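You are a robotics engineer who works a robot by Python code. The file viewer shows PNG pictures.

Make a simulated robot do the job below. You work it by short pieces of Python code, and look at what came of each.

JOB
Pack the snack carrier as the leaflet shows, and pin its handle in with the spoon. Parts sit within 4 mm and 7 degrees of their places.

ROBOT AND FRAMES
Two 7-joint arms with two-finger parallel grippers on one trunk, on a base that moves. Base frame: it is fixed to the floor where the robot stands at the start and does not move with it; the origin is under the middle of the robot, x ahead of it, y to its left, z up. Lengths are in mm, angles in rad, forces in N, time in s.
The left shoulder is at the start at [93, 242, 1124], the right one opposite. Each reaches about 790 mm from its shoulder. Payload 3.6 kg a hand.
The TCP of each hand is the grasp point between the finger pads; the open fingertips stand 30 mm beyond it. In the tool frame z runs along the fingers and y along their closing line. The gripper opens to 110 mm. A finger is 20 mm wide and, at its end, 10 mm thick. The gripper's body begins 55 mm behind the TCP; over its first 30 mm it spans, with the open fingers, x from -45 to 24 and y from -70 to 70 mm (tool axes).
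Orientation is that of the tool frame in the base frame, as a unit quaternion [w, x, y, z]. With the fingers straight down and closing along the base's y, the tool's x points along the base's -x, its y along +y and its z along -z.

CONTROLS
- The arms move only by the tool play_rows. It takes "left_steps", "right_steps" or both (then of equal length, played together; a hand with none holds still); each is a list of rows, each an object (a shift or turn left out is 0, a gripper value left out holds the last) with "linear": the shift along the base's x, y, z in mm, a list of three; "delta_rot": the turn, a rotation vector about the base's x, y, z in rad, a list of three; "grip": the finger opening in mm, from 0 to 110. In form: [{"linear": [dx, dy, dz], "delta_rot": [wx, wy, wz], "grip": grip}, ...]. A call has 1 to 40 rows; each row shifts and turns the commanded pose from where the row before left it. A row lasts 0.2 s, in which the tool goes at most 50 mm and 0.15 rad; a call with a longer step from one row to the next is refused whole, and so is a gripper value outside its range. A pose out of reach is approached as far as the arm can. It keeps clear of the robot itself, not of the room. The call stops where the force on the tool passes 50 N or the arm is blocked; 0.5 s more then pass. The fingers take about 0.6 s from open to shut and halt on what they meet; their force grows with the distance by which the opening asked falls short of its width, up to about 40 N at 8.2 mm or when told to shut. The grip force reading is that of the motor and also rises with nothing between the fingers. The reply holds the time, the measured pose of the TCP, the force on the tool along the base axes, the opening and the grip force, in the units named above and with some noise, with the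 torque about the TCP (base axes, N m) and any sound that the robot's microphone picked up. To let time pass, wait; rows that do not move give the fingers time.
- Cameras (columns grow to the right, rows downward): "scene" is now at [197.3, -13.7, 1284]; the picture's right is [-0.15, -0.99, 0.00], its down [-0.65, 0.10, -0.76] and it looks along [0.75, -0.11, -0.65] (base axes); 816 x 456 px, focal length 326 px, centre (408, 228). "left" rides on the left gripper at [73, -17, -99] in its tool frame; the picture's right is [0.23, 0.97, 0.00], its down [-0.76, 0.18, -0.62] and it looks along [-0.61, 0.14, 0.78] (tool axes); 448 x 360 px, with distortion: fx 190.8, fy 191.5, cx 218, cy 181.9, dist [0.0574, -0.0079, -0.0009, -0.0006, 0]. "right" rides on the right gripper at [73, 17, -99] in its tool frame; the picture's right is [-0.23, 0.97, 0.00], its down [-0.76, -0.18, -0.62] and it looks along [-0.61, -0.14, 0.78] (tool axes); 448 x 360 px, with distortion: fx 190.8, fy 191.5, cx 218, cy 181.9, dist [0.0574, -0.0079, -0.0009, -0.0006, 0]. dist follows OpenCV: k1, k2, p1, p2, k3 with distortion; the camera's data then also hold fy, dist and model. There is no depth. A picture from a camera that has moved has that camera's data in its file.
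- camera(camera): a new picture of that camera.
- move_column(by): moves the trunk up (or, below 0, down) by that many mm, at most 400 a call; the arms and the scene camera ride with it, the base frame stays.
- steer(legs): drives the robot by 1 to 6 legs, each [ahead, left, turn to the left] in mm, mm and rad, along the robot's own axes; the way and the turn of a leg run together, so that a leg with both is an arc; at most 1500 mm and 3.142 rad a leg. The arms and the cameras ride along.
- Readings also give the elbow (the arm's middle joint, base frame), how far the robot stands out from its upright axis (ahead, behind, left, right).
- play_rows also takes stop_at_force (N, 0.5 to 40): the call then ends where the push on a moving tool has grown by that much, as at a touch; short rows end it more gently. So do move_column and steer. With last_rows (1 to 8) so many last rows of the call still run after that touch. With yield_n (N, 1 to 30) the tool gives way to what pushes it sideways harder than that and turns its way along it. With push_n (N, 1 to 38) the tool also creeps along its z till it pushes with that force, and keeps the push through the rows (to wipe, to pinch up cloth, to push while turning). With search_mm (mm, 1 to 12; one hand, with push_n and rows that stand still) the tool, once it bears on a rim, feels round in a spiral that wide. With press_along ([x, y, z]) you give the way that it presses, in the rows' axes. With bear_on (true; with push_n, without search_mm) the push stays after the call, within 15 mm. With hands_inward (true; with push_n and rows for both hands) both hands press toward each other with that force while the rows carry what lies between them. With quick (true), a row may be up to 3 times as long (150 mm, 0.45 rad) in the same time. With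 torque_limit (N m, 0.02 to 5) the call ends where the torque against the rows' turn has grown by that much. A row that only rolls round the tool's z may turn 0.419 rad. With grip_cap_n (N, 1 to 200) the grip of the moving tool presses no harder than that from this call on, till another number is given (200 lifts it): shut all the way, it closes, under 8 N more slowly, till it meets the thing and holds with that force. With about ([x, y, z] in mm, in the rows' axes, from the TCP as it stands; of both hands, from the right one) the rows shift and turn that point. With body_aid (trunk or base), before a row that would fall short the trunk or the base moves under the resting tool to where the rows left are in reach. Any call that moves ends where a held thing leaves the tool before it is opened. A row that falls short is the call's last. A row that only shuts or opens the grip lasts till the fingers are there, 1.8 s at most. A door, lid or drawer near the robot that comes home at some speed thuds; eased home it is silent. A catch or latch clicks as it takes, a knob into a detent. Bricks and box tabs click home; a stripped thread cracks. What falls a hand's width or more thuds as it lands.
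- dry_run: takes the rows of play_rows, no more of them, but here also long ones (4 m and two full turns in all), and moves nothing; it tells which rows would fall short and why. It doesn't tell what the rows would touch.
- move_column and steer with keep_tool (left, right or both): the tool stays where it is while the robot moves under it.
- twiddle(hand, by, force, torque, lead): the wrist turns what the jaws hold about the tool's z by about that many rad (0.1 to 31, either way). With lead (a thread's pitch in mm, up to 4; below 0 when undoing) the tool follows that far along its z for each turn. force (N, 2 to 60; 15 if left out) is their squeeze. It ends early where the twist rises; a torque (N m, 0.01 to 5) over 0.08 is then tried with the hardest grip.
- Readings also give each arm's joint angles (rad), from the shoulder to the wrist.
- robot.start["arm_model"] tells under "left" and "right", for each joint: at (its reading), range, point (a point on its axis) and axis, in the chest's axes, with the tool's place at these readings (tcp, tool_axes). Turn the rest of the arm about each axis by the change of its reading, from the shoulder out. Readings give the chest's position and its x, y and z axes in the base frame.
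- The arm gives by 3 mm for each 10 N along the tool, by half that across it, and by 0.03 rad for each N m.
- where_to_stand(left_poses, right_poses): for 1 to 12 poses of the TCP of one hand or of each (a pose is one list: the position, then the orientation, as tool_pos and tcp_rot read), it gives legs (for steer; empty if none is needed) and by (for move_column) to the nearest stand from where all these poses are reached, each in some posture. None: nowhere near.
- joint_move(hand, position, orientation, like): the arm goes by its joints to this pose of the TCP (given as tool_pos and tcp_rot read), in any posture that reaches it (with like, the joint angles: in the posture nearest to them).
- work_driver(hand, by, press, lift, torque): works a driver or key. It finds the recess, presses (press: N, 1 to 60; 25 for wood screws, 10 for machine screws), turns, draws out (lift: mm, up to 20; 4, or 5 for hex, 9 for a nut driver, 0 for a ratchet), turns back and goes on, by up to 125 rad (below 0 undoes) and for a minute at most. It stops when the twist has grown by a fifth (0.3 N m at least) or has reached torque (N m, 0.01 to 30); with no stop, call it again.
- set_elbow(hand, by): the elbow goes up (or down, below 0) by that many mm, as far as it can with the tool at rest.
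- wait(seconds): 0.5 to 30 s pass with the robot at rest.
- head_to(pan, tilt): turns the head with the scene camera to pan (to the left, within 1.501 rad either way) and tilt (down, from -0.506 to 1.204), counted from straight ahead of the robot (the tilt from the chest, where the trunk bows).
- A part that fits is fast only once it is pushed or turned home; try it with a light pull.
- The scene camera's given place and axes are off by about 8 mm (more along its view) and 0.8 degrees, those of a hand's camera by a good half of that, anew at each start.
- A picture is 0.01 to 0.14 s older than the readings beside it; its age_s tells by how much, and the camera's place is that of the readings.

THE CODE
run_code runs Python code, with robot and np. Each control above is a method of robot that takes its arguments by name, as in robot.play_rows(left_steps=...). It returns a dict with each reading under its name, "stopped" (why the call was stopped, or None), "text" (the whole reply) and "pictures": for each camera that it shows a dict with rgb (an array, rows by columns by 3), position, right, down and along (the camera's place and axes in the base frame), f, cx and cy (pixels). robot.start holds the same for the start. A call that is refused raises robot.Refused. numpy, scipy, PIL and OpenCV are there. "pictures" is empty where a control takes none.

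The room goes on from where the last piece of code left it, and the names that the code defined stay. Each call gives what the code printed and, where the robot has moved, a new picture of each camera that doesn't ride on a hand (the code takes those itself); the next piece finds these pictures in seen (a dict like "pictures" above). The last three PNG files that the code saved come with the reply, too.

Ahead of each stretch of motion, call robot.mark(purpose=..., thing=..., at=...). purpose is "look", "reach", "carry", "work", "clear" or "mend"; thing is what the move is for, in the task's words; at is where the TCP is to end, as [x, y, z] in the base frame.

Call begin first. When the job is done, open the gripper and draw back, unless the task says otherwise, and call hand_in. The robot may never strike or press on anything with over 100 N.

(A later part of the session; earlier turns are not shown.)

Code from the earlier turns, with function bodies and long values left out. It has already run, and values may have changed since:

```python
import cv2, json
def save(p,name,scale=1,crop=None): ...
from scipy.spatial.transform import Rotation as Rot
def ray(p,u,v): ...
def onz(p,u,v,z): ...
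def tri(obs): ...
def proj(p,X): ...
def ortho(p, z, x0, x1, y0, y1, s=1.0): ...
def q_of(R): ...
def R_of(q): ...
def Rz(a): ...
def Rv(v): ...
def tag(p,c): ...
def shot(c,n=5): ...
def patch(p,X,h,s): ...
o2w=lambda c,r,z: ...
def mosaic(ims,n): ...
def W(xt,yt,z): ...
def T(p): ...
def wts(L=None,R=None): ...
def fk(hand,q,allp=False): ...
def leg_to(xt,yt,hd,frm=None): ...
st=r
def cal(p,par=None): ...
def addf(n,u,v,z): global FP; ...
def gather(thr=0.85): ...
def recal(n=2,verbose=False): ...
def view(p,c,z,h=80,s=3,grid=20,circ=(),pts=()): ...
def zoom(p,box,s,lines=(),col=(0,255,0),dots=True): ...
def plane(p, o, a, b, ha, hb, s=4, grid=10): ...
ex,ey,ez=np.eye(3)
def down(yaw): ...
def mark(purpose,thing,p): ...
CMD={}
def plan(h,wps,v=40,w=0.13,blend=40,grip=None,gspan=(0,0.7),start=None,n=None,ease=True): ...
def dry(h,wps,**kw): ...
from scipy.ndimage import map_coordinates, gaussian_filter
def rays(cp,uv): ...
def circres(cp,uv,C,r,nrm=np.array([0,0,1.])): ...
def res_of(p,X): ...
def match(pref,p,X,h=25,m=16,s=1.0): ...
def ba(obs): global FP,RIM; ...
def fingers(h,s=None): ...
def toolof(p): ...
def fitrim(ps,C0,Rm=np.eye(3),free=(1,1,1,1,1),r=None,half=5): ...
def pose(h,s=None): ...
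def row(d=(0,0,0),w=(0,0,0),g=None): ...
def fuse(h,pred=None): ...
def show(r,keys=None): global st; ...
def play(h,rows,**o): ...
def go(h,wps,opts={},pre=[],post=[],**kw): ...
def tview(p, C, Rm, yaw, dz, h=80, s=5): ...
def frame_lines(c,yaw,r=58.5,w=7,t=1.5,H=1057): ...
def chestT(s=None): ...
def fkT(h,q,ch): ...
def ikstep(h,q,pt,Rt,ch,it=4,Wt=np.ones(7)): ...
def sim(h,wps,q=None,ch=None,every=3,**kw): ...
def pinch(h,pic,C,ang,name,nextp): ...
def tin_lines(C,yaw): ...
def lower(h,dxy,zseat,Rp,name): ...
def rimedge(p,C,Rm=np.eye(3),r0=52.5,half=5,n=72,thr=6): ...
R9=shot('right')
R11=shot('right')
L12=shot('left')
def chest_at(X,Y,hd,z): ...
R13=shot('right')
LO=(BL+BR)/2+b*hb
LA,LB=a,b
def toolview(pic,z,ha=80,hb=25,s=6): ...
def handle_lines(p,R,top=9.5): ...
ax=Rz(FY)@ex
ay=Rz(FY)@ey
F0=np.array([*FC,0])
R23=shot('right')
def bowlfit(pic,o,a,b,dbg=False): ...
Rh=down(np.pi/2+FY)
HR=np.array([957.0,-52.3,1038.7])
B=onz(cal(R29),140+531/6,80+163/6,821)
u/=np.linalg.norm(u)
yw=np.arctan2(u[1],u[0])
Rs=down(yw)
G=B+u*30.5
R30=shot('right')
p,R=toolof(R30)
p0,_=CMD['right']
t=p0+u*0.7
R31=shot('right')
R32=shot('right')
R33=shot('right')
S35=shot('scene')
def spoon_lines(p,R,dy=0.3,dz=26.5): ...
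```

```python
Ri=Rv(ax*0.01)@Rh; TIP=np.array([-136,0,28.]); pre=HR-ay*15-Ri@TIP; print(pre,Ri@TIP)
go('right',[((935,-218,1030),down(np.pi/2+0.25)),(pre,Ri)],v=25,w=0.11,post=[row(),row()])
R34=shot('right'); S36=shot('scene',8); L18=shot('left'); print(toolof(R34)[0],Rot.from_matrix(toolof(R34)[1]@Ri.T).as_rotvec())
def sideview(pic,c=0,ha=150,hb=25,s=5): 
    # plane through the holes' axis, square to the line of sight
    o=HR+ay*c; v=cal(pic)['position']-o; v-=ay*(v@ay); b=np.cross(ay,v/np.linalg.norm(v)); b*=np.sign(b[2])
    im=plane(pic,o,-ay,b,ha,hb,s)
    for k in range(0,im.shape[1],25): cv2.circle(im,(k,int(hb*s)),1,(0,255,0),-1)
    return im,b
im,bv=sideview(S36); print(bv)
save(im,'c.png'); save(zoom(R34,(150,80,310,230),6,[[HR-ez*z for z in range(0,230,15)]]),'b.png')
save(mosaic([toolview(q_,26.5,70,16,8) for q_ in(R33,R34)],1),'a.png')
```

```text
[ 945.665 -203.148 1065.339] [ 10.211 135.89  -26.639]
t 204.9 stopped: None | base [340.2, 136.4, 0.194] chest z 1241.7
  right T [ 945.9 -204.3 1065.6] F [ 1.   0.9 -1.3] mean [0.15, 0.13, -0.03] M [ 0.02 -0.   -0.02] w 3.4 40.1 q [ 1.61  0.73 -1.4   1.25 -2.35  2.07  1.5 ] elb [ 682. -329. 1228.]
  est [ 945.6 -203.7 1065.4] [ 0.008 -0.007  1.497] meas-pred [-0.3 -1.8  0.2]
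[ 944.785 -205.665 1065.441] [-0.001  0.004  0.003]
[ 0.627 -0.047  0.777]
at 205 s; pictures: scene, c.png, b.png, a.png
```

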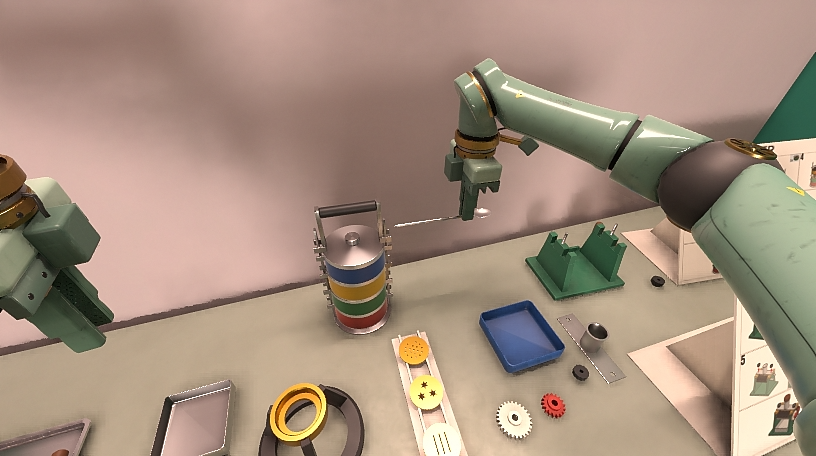

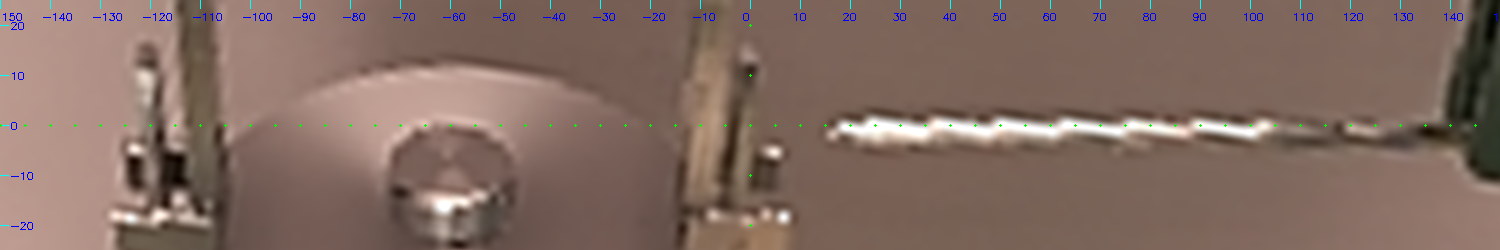

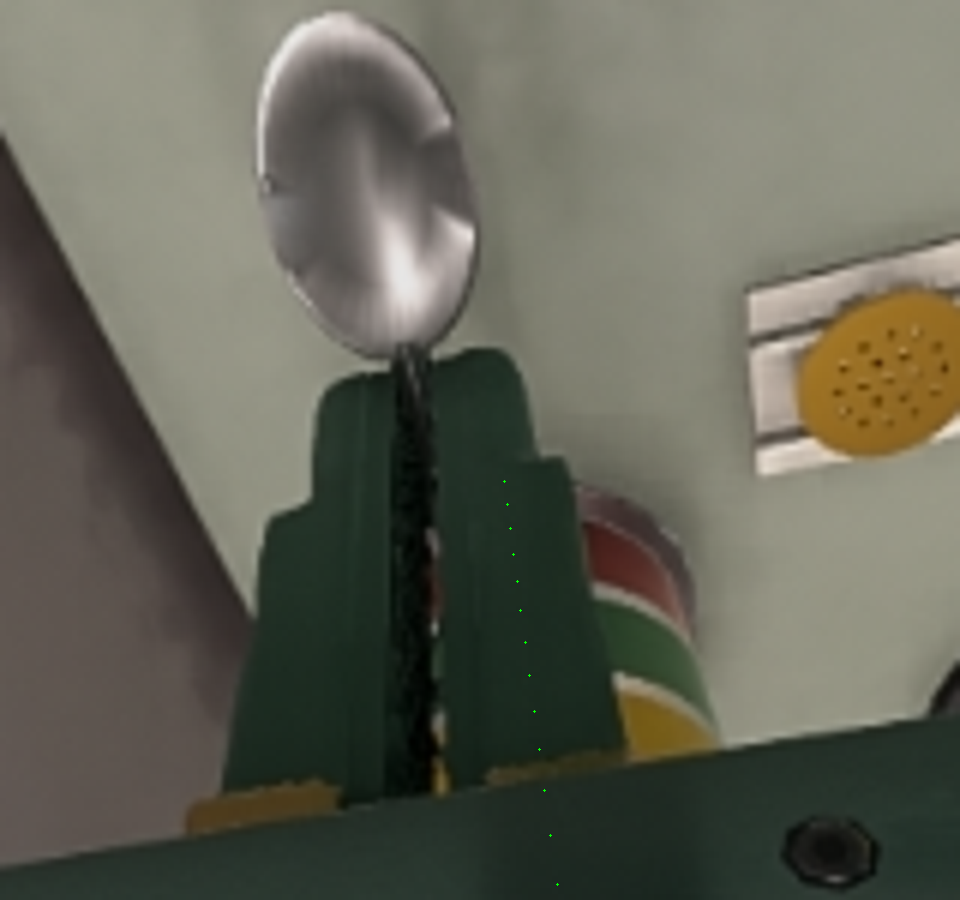

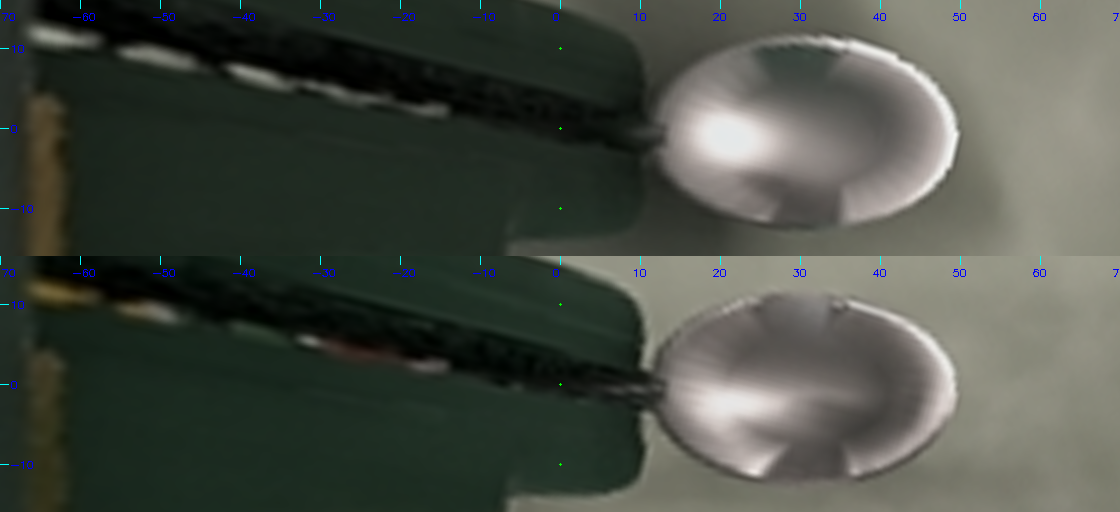

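```python
ims=[sideview(S36,-15,35,22,14)[0],sideview(S36,115,20,22,14)[0]]
save(np.hstack(ims),'a.png')
def shank_profile(pic,ref,xs):
    a,_=sideview(pic,0,160,12,4); b,_=sideview(ref,0,160,12,4); out=[]
    d=np.abs(a.astype(float)-b).sum(2)
    for x0,x1 in xs:
        seg=d[:,int((160+x0)*4):int((160+x1)*4)]; pr=np.minimum(seg,60).mean(1); pr=pr-np.median(pr[[22,23,24,72,73,74]]); pr[:24]=0; pr[72:]=0; pr=np.clip(pr-0.3*pr.max(),0,None)
        out.append(round(float(12-(pr*np.arange(len(pr))).sum()/pr.sum()/4),2))
    return out
print(shank_profile(S36,S35,[(22,48),(48,74),(74,100),(100,126)]))
save(mosaic([plane(q_,F0-ay*60.5+ez*1040,ax,ez,14,22,12,5) for q_ in(R11,R23,R9)]+[plane(L12,F0+ay*60+ez*1040,ax,ez,14,22,12,5)],4),'b.png')
```

```text
[-0.81, -0.34, -0.56, -1.88]
at 205 s; pictures: a.png, b.png
```

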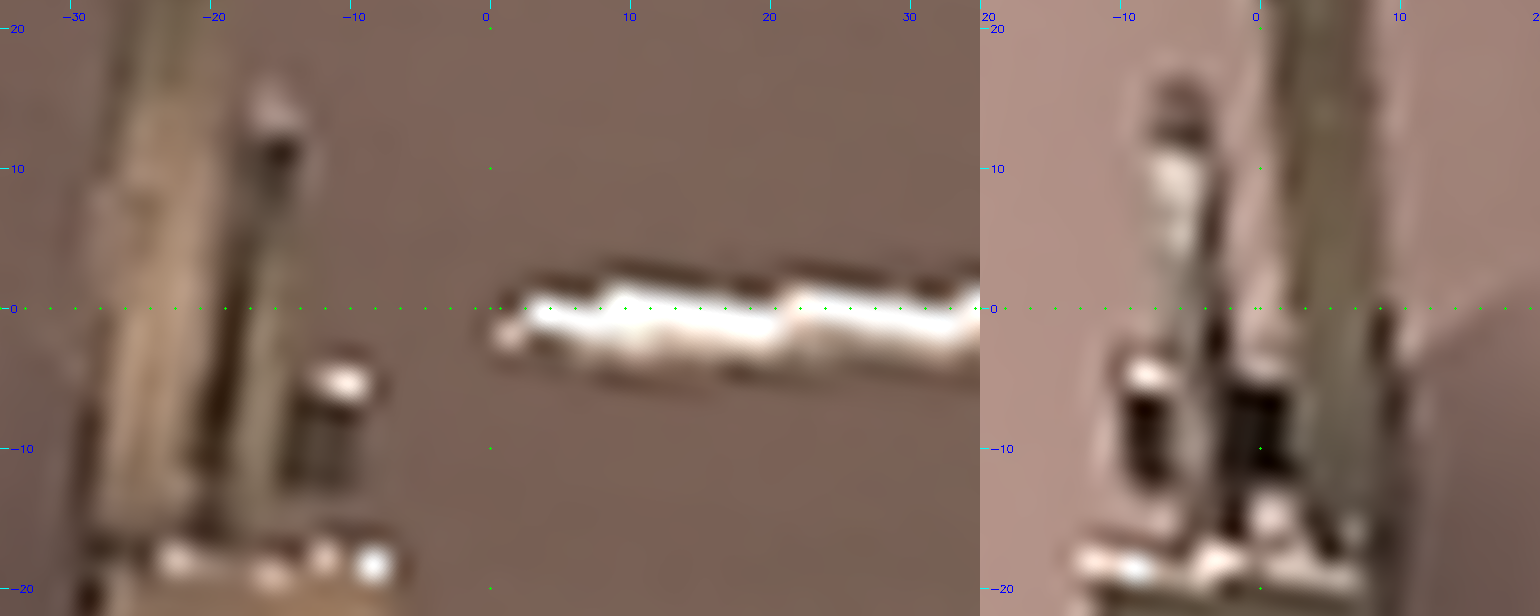

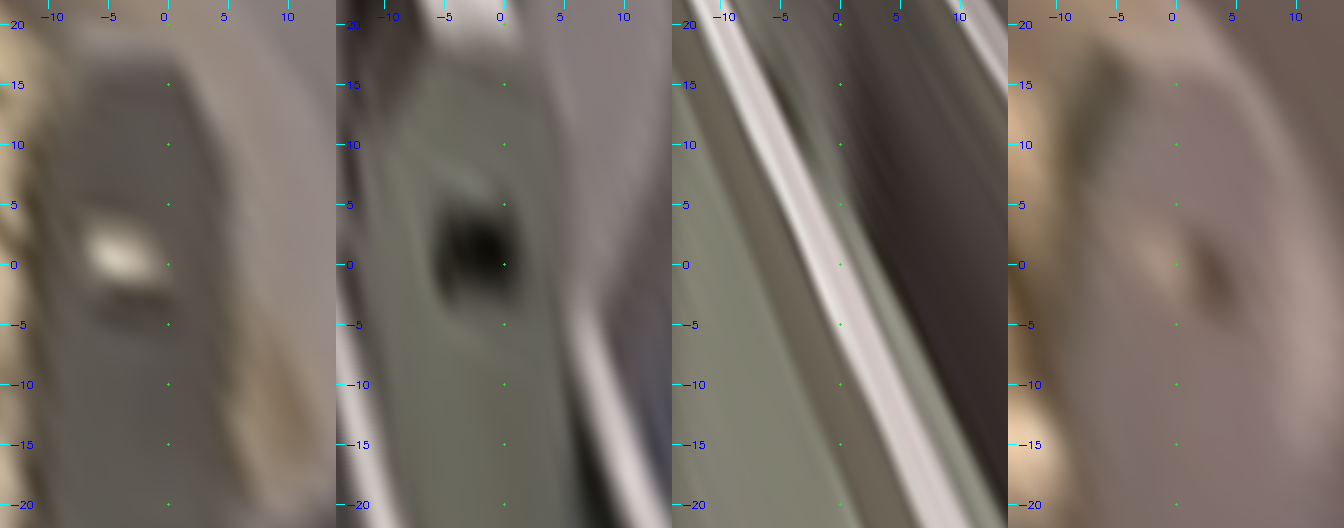

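```python
FY2=-0.079; ay2=Rz(FY2)@ey; ax2=Rz(FY2)@ex; Ri=Rv(ax2*0.01)@down(np.pi/2+FY2)
H2=HR+[0.4,0,1.1]
def at_depth(d,dx=0,dz=0): return H2+ay2*d+ax2*dx+ez*dz-Ri@TIP
mark('work','spoon',at_depth(124))
r=go('right',[(at_depth(-8),Ri),(at_depth(30),)],v=3,blend=2,ease=False,opts=dict(stop_at_force=2.0))
S37=shot('scene',8); R35=shot('right')
save(mosaic([sideview(S36)[0],sideview(S37)[0]],1),'c.png'); print(shank_profile(S37,S35,[(22,48),(48,74),(74,90)]))
save(mosaic([toolview(q_,26.5,70,16,8) for q_ in(R34,R35)],1),'a.png')
```

```text
t 208.4 stopped: None | base [340.2, 136.4, 0.194] chest z 1241.7
  right T [ 949.7 -159.2 1067.2] F [ 0.5  0.1 -1. ] mean None M [-0.05  0.01 -0.02] w 3.4 39.6 q [ 1.62  0.64 -1.39  1.24 -2.36  2.08  1.59] elb [ 702. -305. 1229.]
  est [ 949.  -158.6 1066.8] [ 0.009 -0.007  1.492] meas-pred [ 0.1 -1.4  1.4]
[1.46, 1.07, 0.35]
at 208 s; pictures: scene, c.png, a.png
```

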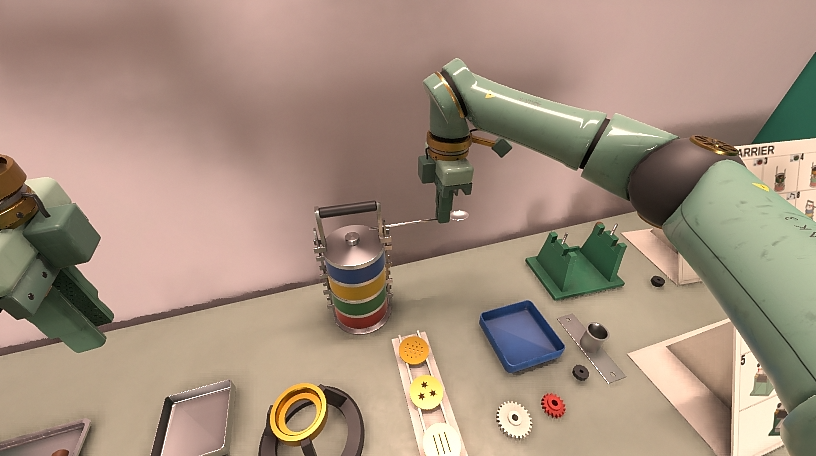

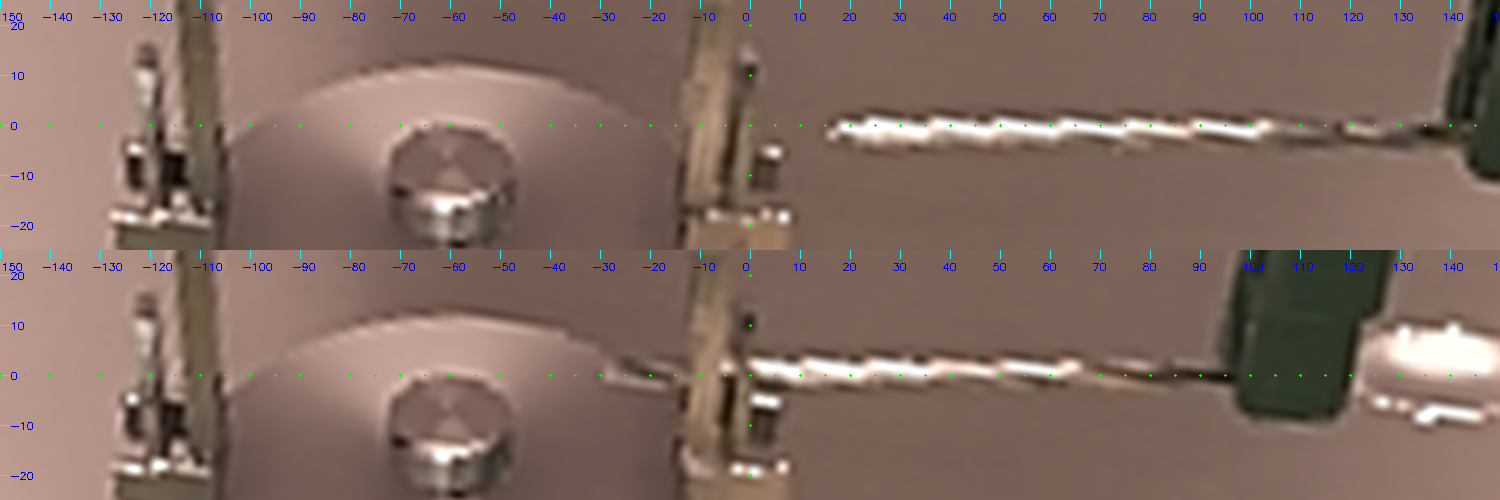

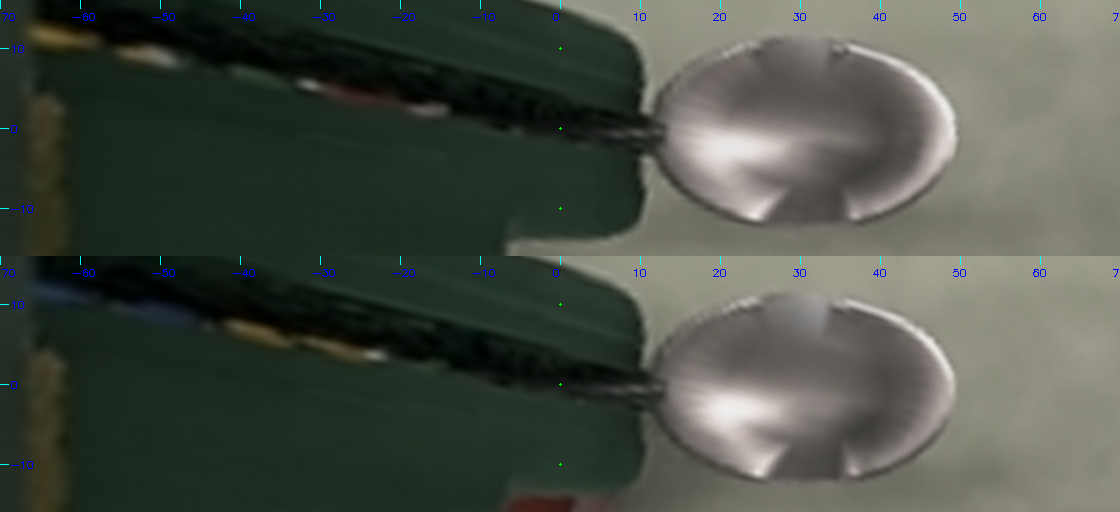

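```python
rows,end=plan('right',[(at_depth(42,dz=-0.5),Ri),(at_depth(100,dz=-0.5),)],v=4.5,blend=3,ease=False)
rows2,_=plan('right',[(at_depth(123.5,dz=-0.5),Ri)],v=2.5,ease=False,start=end)
r=play('right',rows+rows2,stop_at_force=2.2)
S38=shot('scene',8); R36=shot('right'); L19=shot('left')
save(mosaic([sideview(S37)[0],sideview(S38)[0]],1),'c.png')
save(zoom(R36,(150,80,310,230),6),'b.png'); save(zoom(L19,(220,170,310,240),9),'a.png')
```

```text
t 213.9 stopped: None | base [340.2, 136.4, 0.194] chest z 1241.7
  right T [ 957.6  -66.3 1065.3] F [-0.2 -0.4 -0.3] mean None M [0.   0.01 0.  ] w 3.8 40.3 q [ 1.62  0.41 -1.39  1.14 -2.39  2.08  1.71] elb [ 724. -241. 1225.]
  est [ 956.5  -65.3 1066.1] [ 0.007 -0.009  1.492] meas-pred [ 0.4 -1.   0.6]
at 214 s; pictures: scene, c.png, b.png, a.png
```

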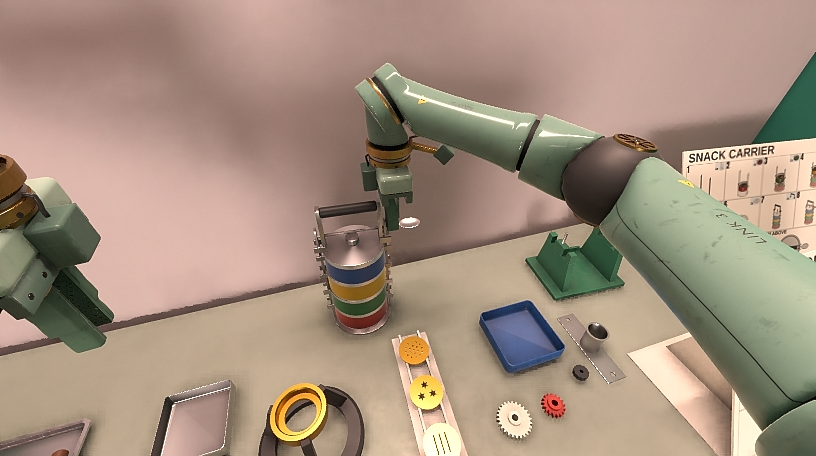

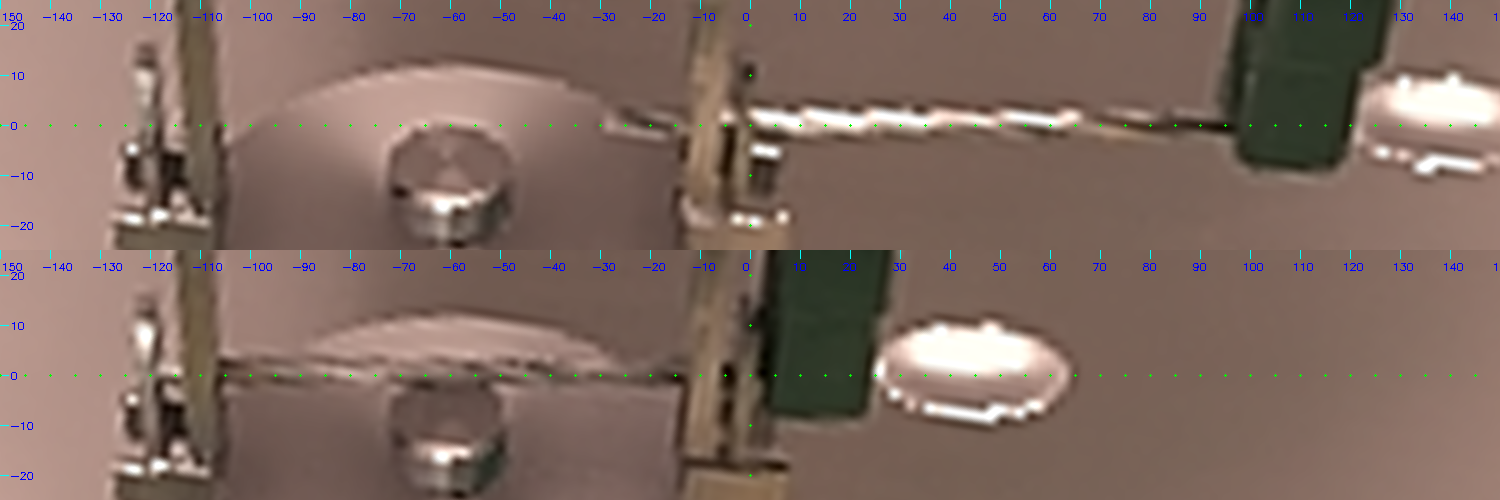

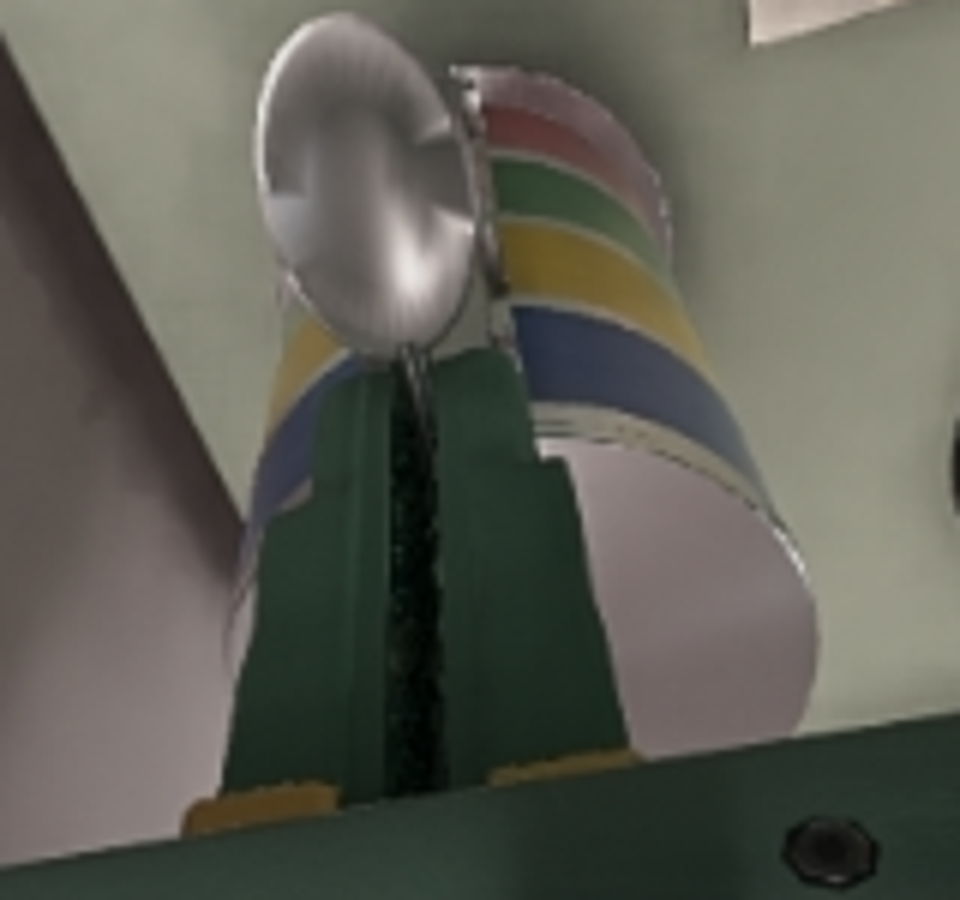

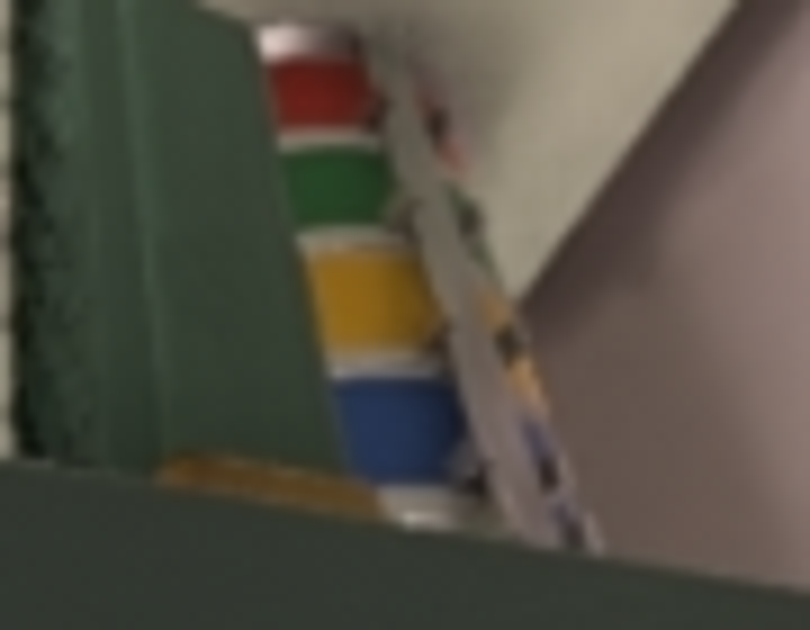

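```python
p0,_=CMD['right']; Rq=down(np.pi/2+FY2)
pb=p0-ay2*67-ez*7
mark('reach','spoon',pb)
go('right',[(p0-ay2*1+ez*16,),(p0-ay2*67+ez*16,Rq),(pb,)],v=12,blend=6,pre=[row((0,0,-0.8)),row(g=12)],post=[row(g=0),row()])
S39=shot('scene',8); R37=shot('right')
save(mosaic([sideview(S38)[0],sideview(S39)[0]],1),'c.png')
p,R=toolof(R37); save(toolview(R37,p[2]-1037.5,70,16,8),'a.png'); save(zoom(R37,(150,80,310,230),5),'b.png')
```

```text
t 217.7 stopped: None | base [340.2, 136.4, 0.194] chest z 1241.7
  right T [ 949.6 -131.1 1057.9] F [0.3 0.1 0.3] mean [-0.02, 0.23, -0.33] M [-0.03  0.    0.01] w 0.1 30.9 q [ 1.61  0.58 -1.4   1.24 -2.36  2.06  1.65] elb [ 706. -287. 1223.]
  est [ 950.7 -132.1 1058.4] [ 0.001 -0.     1.492] meas-pred [-1.8  0.2  0.2]
at 218 s; pictures: scene, c.png, a.png, b.png
```

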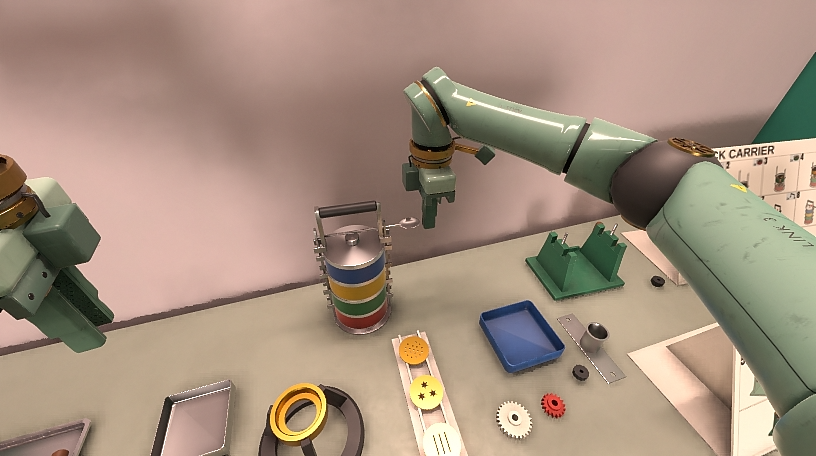

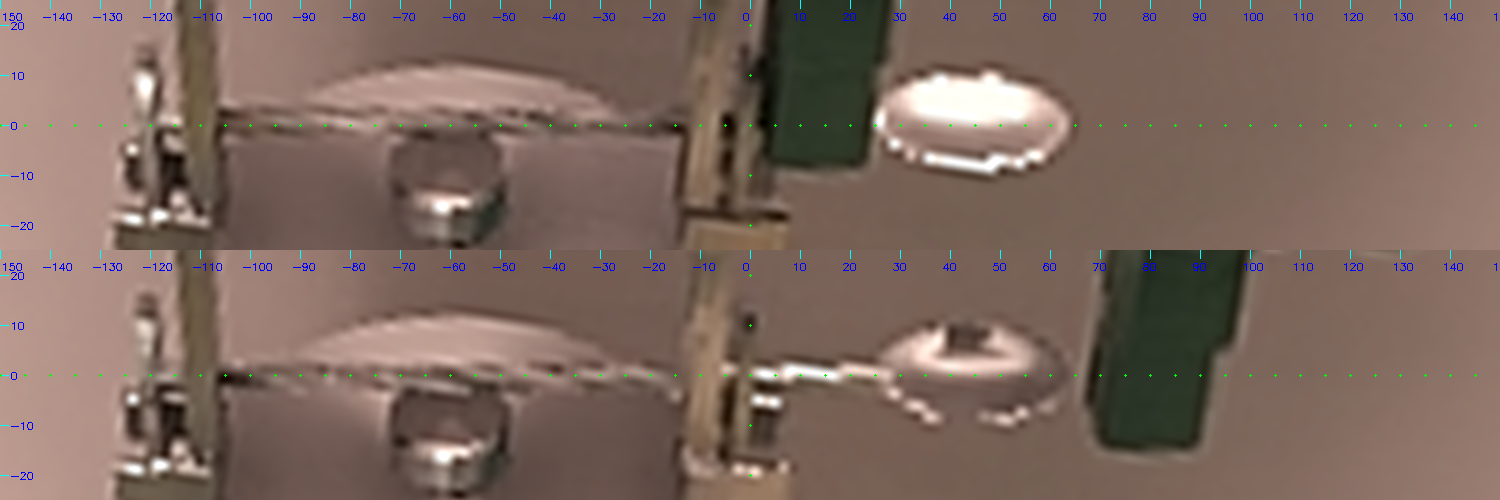

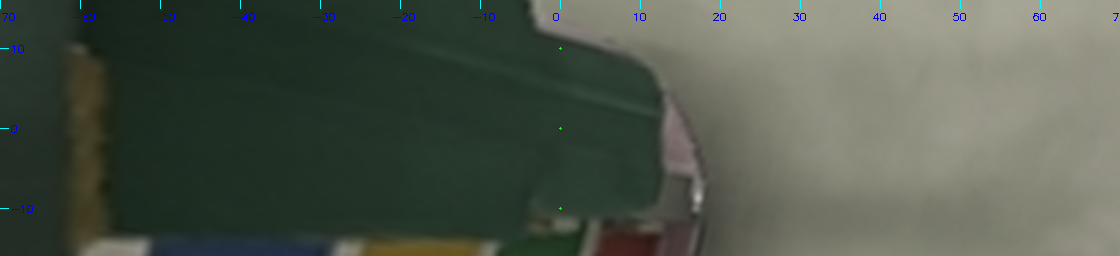

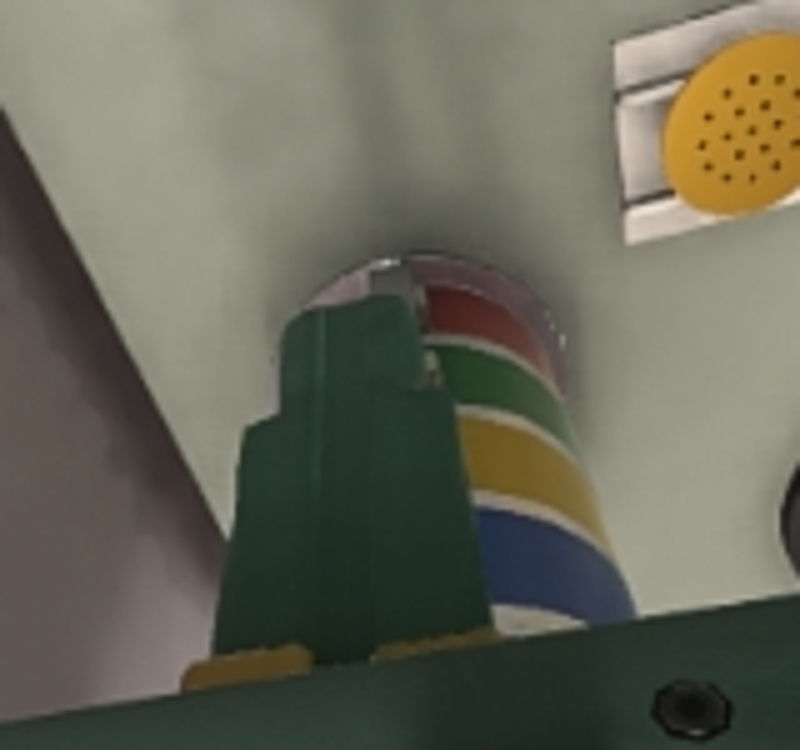

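```python
p0,_=CMD['right']; pe=p0+ay2*23.5+ax2*0.6
mark('work','spoon',pe)
r=go('right',[(pe,Rq)],v=2.5,ease=False,opts=dict(stop_at_force=2.5))
S40=shot('scene',8)
def sv(pic):
    im,_=sideview(pic,47,105,22,7); return im
save(mosaic([sv(S39),sv(S40)],1),'c.png')
# the leaflet's top view at the same scale, carrier centre at the same place
k=0.56
im=plane(R13,LO+LA*(100-7.7+13.5*k)-LB*108.9,LA,LB,105*k,22*k,7/k,1000)
save(mosaic([sv(S40),im],1),'b.png')
```

```text
t 220.1 stopped: None | base [340.2, 136.4, 0.194] chest z 1241.7
  right T [ 953.7 -110.2 1060.1] F [ 0.3 -0.6 -0.3] mean None M [-0.02 -0.01 -0.03] w 0.1 31.3 q [ 1.61  0.52 -1.41  1.2  -2.37  2.06  1.67] elb [ 714. -271. 1223.]
  est [ 953.2 -109.1 1058.9] [0.001 0.    1.492] meas-pred [ 0.2 -1.4  1.8]
at 220 s; pictures: scene, c.png, b.png
```

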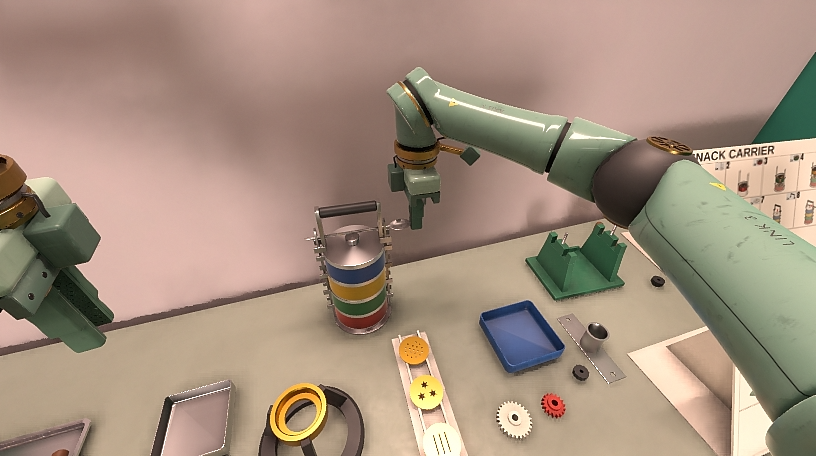

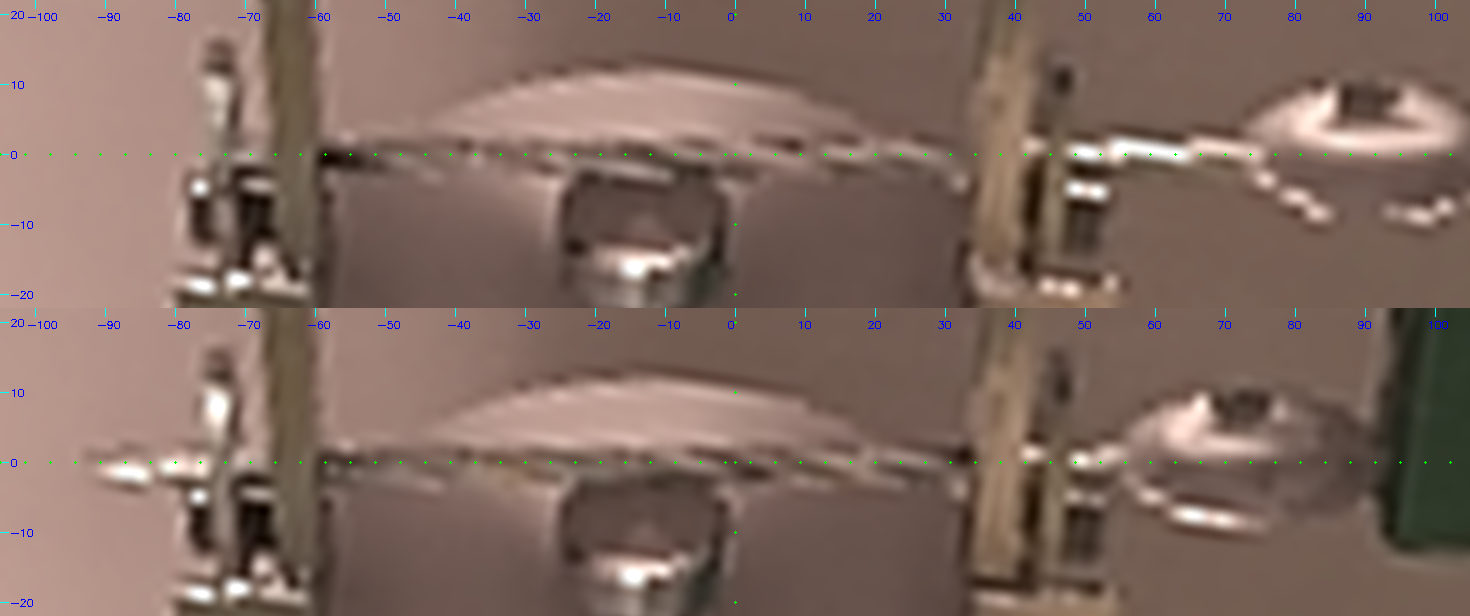

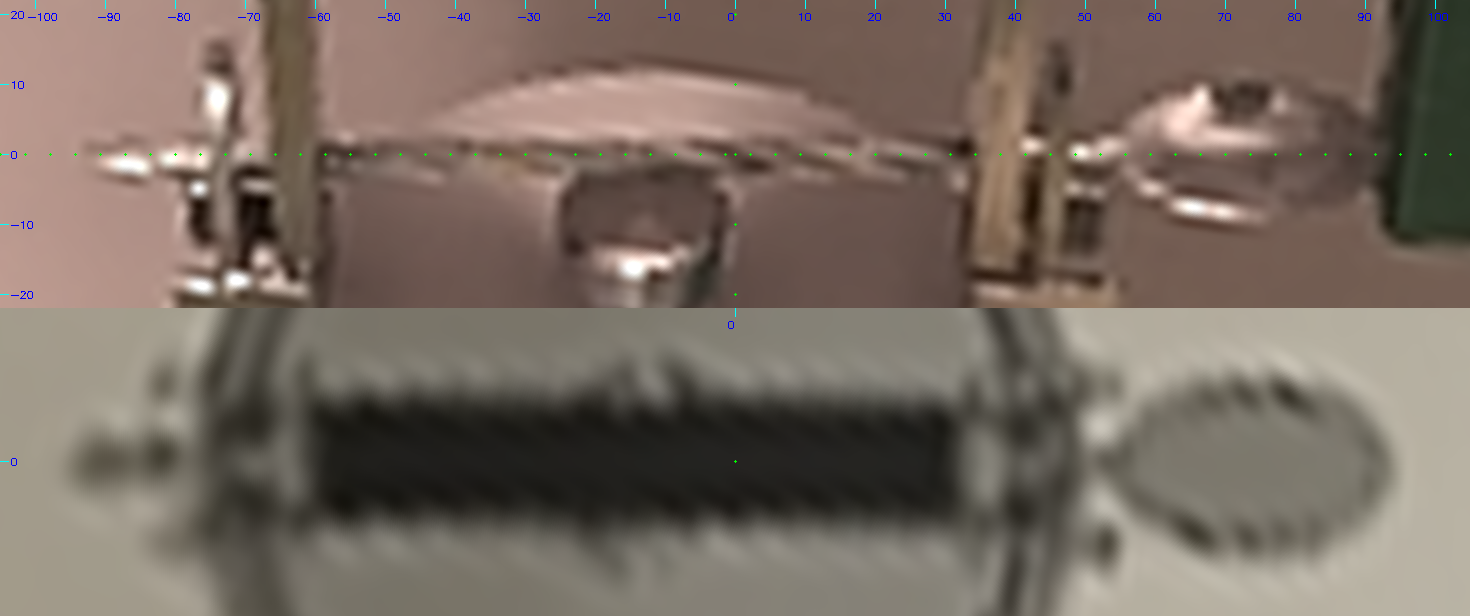

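```python
p0,_=CMD['right']
mark('clear','spoon',(885,-165,1150))
go('right',[(p0-ay2*25+ez*5,),((885,-165,1150),)],v=25,blend=12,grip=110,gspan=(0.35,1.0),post=[row(),row()])
S41=shot('scene',8); R38=shot('right',8); L20=shot('left')
save(zoom(S41,(290,190,430,340),6),'c.png'); save(zoom(R38,(90,60,290,240),5),'b.png')
BC=HR-ay2*26+ez*0
bowlfit(R38,BC,-ay2,ax2)
save(mosaic([plane(R38,BC,-ay2,ax2,45,22,9),plane(S41,BC,-ay2,ax2,45,22,9)],1),'a.png')
```

```text
t 222.3 stopped: None | base [340.2, 136.4, 0.194] chest z 1241.7
  right T [ 883.  -164.2 1151.1] F [ 0.6 -0.2  0.2] mean [0.12, -0.08, 0.18] M [0.   0.02 0.02] w 110.1 0.1 q [ 1.79  0.8  -1.42  1.56 -2.31  2.27  1.65] elb [ 670. -347. 1270.]
  est [ 884.7 -164.9 1150.3] [ 0.001 -0.001  1.492] meas-pred [-1.1  0.4  1.1]
ellipse [  0.    1.3 390.  164.2 -16.5] inl 61 k -0.77 0.36 Qyz 13.5 halfwidth 12.3 roll 0.103
at 222 s; pictures: scene, c.png, b.png, a.png
```

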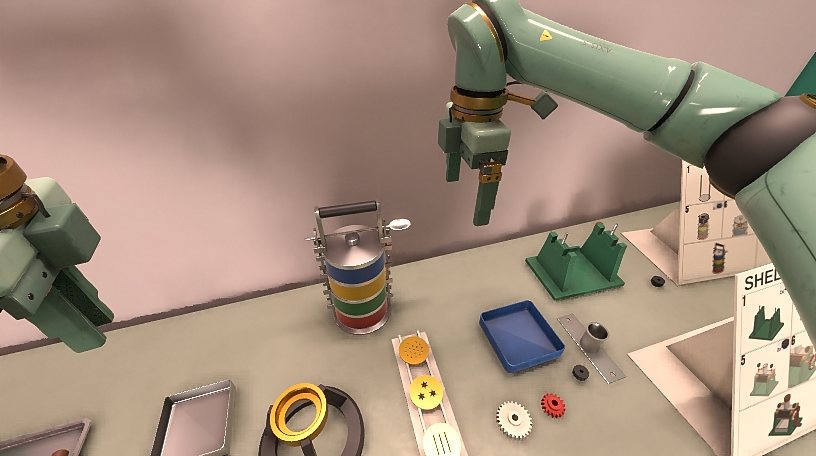

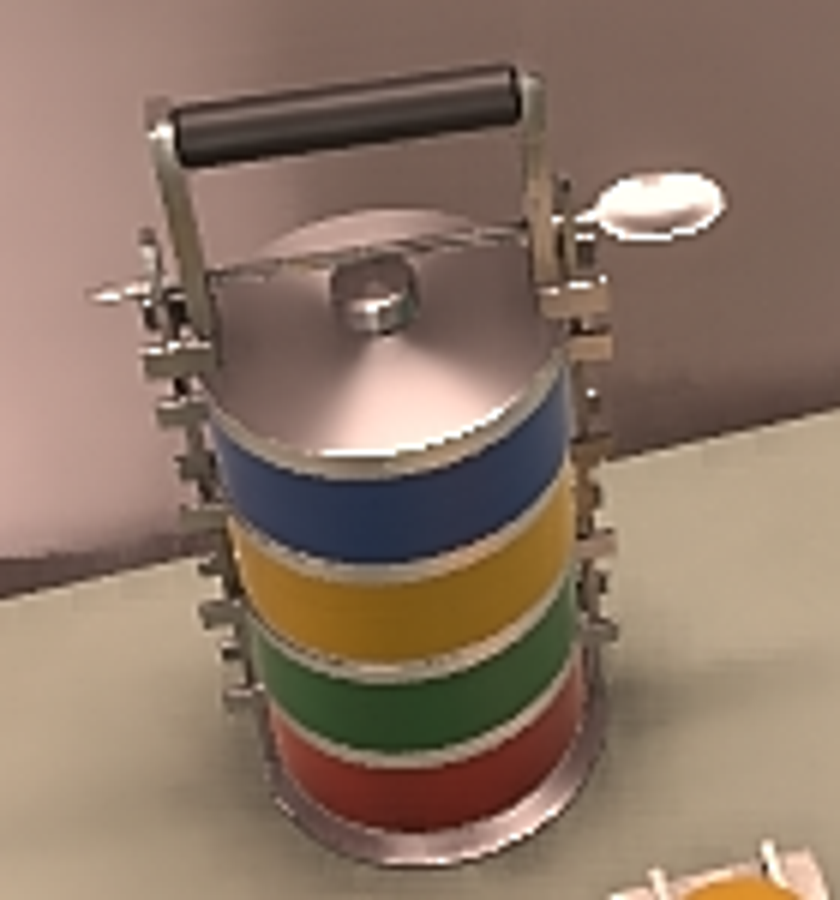

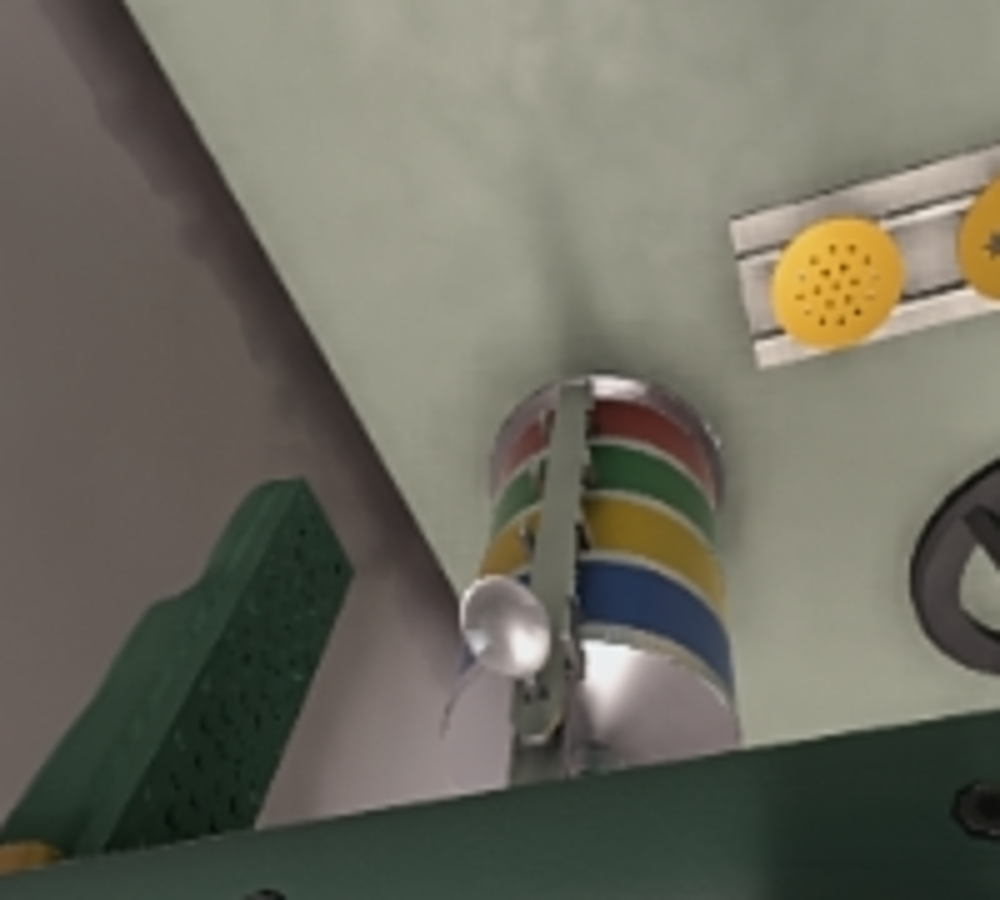

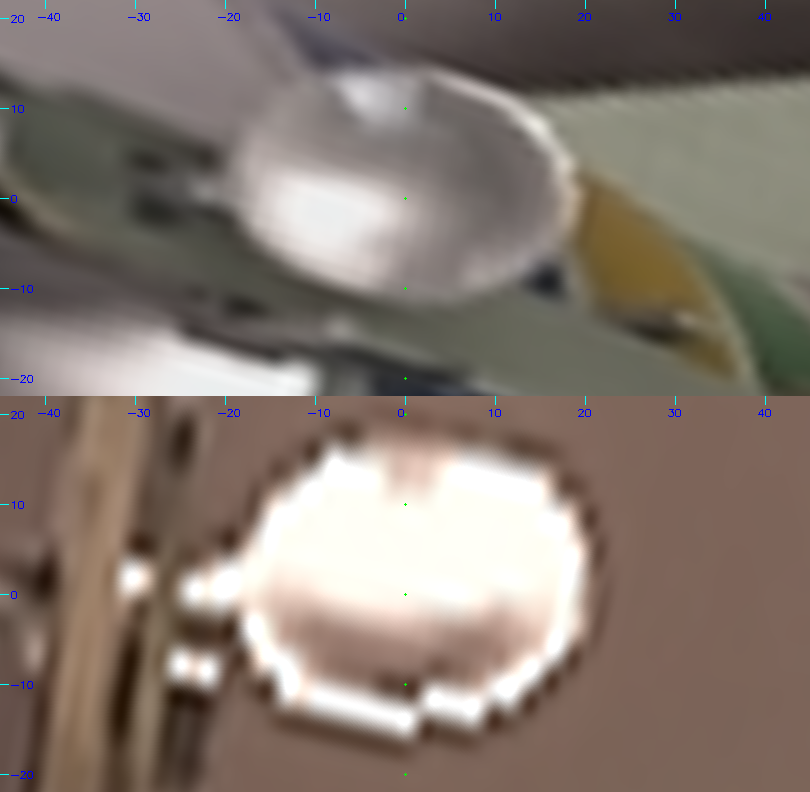

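```python
for q_ in(R31,R33,R34,R36):
    p,R=toolof(q_); bowlfit(q_,p+R@[30.6,1,26.5],R[:,0],-R[:,1])
ims=[plane(q_,HR-ay2*d_,-ay2,ax2,24,24,9,5) for q_,d_ in((S36,182.5),(S37,138),(S38,44.6),(S39,44.6),(S40,26.5),(S41,26.5))]
save(mosaic(ims,3),'a.png')
for im in ims:
    pr=im[:,216-80:216+80].astype(float).mean((1,2)); ys=24-np.arange(len(pr))/9; d=np.gradient(gaussian_filter(pr,4))
    f=lambda lo,hi,sg: ys[np.argmax(np.where((ys>lo)&(ys<hi),sg*d,-1e9))]
    top,mid,bot=f(10,21,1),f(-7,6,-1),f(-21,-10,-1); print(round(top,1),round(mid,1),round(bot,1),'width',round(top-bot,1),'boundary',round(mid-(top+bot)/2,1))
```

```text
ellipse [ -0.4   0.1 376.9 142.7  -7.8] inl 76 k -0.33 0.11 Qyz 21.3 halfwidth 11.7 roll 0.177
ellipse [ -0.1   0.4 370.1 144.7  -4.6] inl 75 k -0.33 0.11 Qyz 11.6 halfwidth 11.9 roll 0.096
ellipse [ -1.4   0.1 410.8 123.3  -6.4] inl 46 k -0.33 0.11 Qyz 17.1 halfwidth 10.9 roll 0.169
ellipse [ -0.4   0.3 368.5 121.   -8.9] inl 52 k -0.33 0.11 Qyz 24.7 halfwidth 10.7 roll 0.244
12.3 -1.8 -16.0 width 28.3 boundary 0.1
15.6 0.4 -13.2 width 28.8 boundary -0.7
16.1 0.7 -13.2 width 29.3 boundary -0.8
13.0 1.0 -14.6 width 27.6 boundary 1.8
13.3 1.7 -14.3 width 27.7 boundary 2.2
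16.0 -2.8 -14.3 width 30.3 boundary -3.6
at 222 s; pictures: a.png
```

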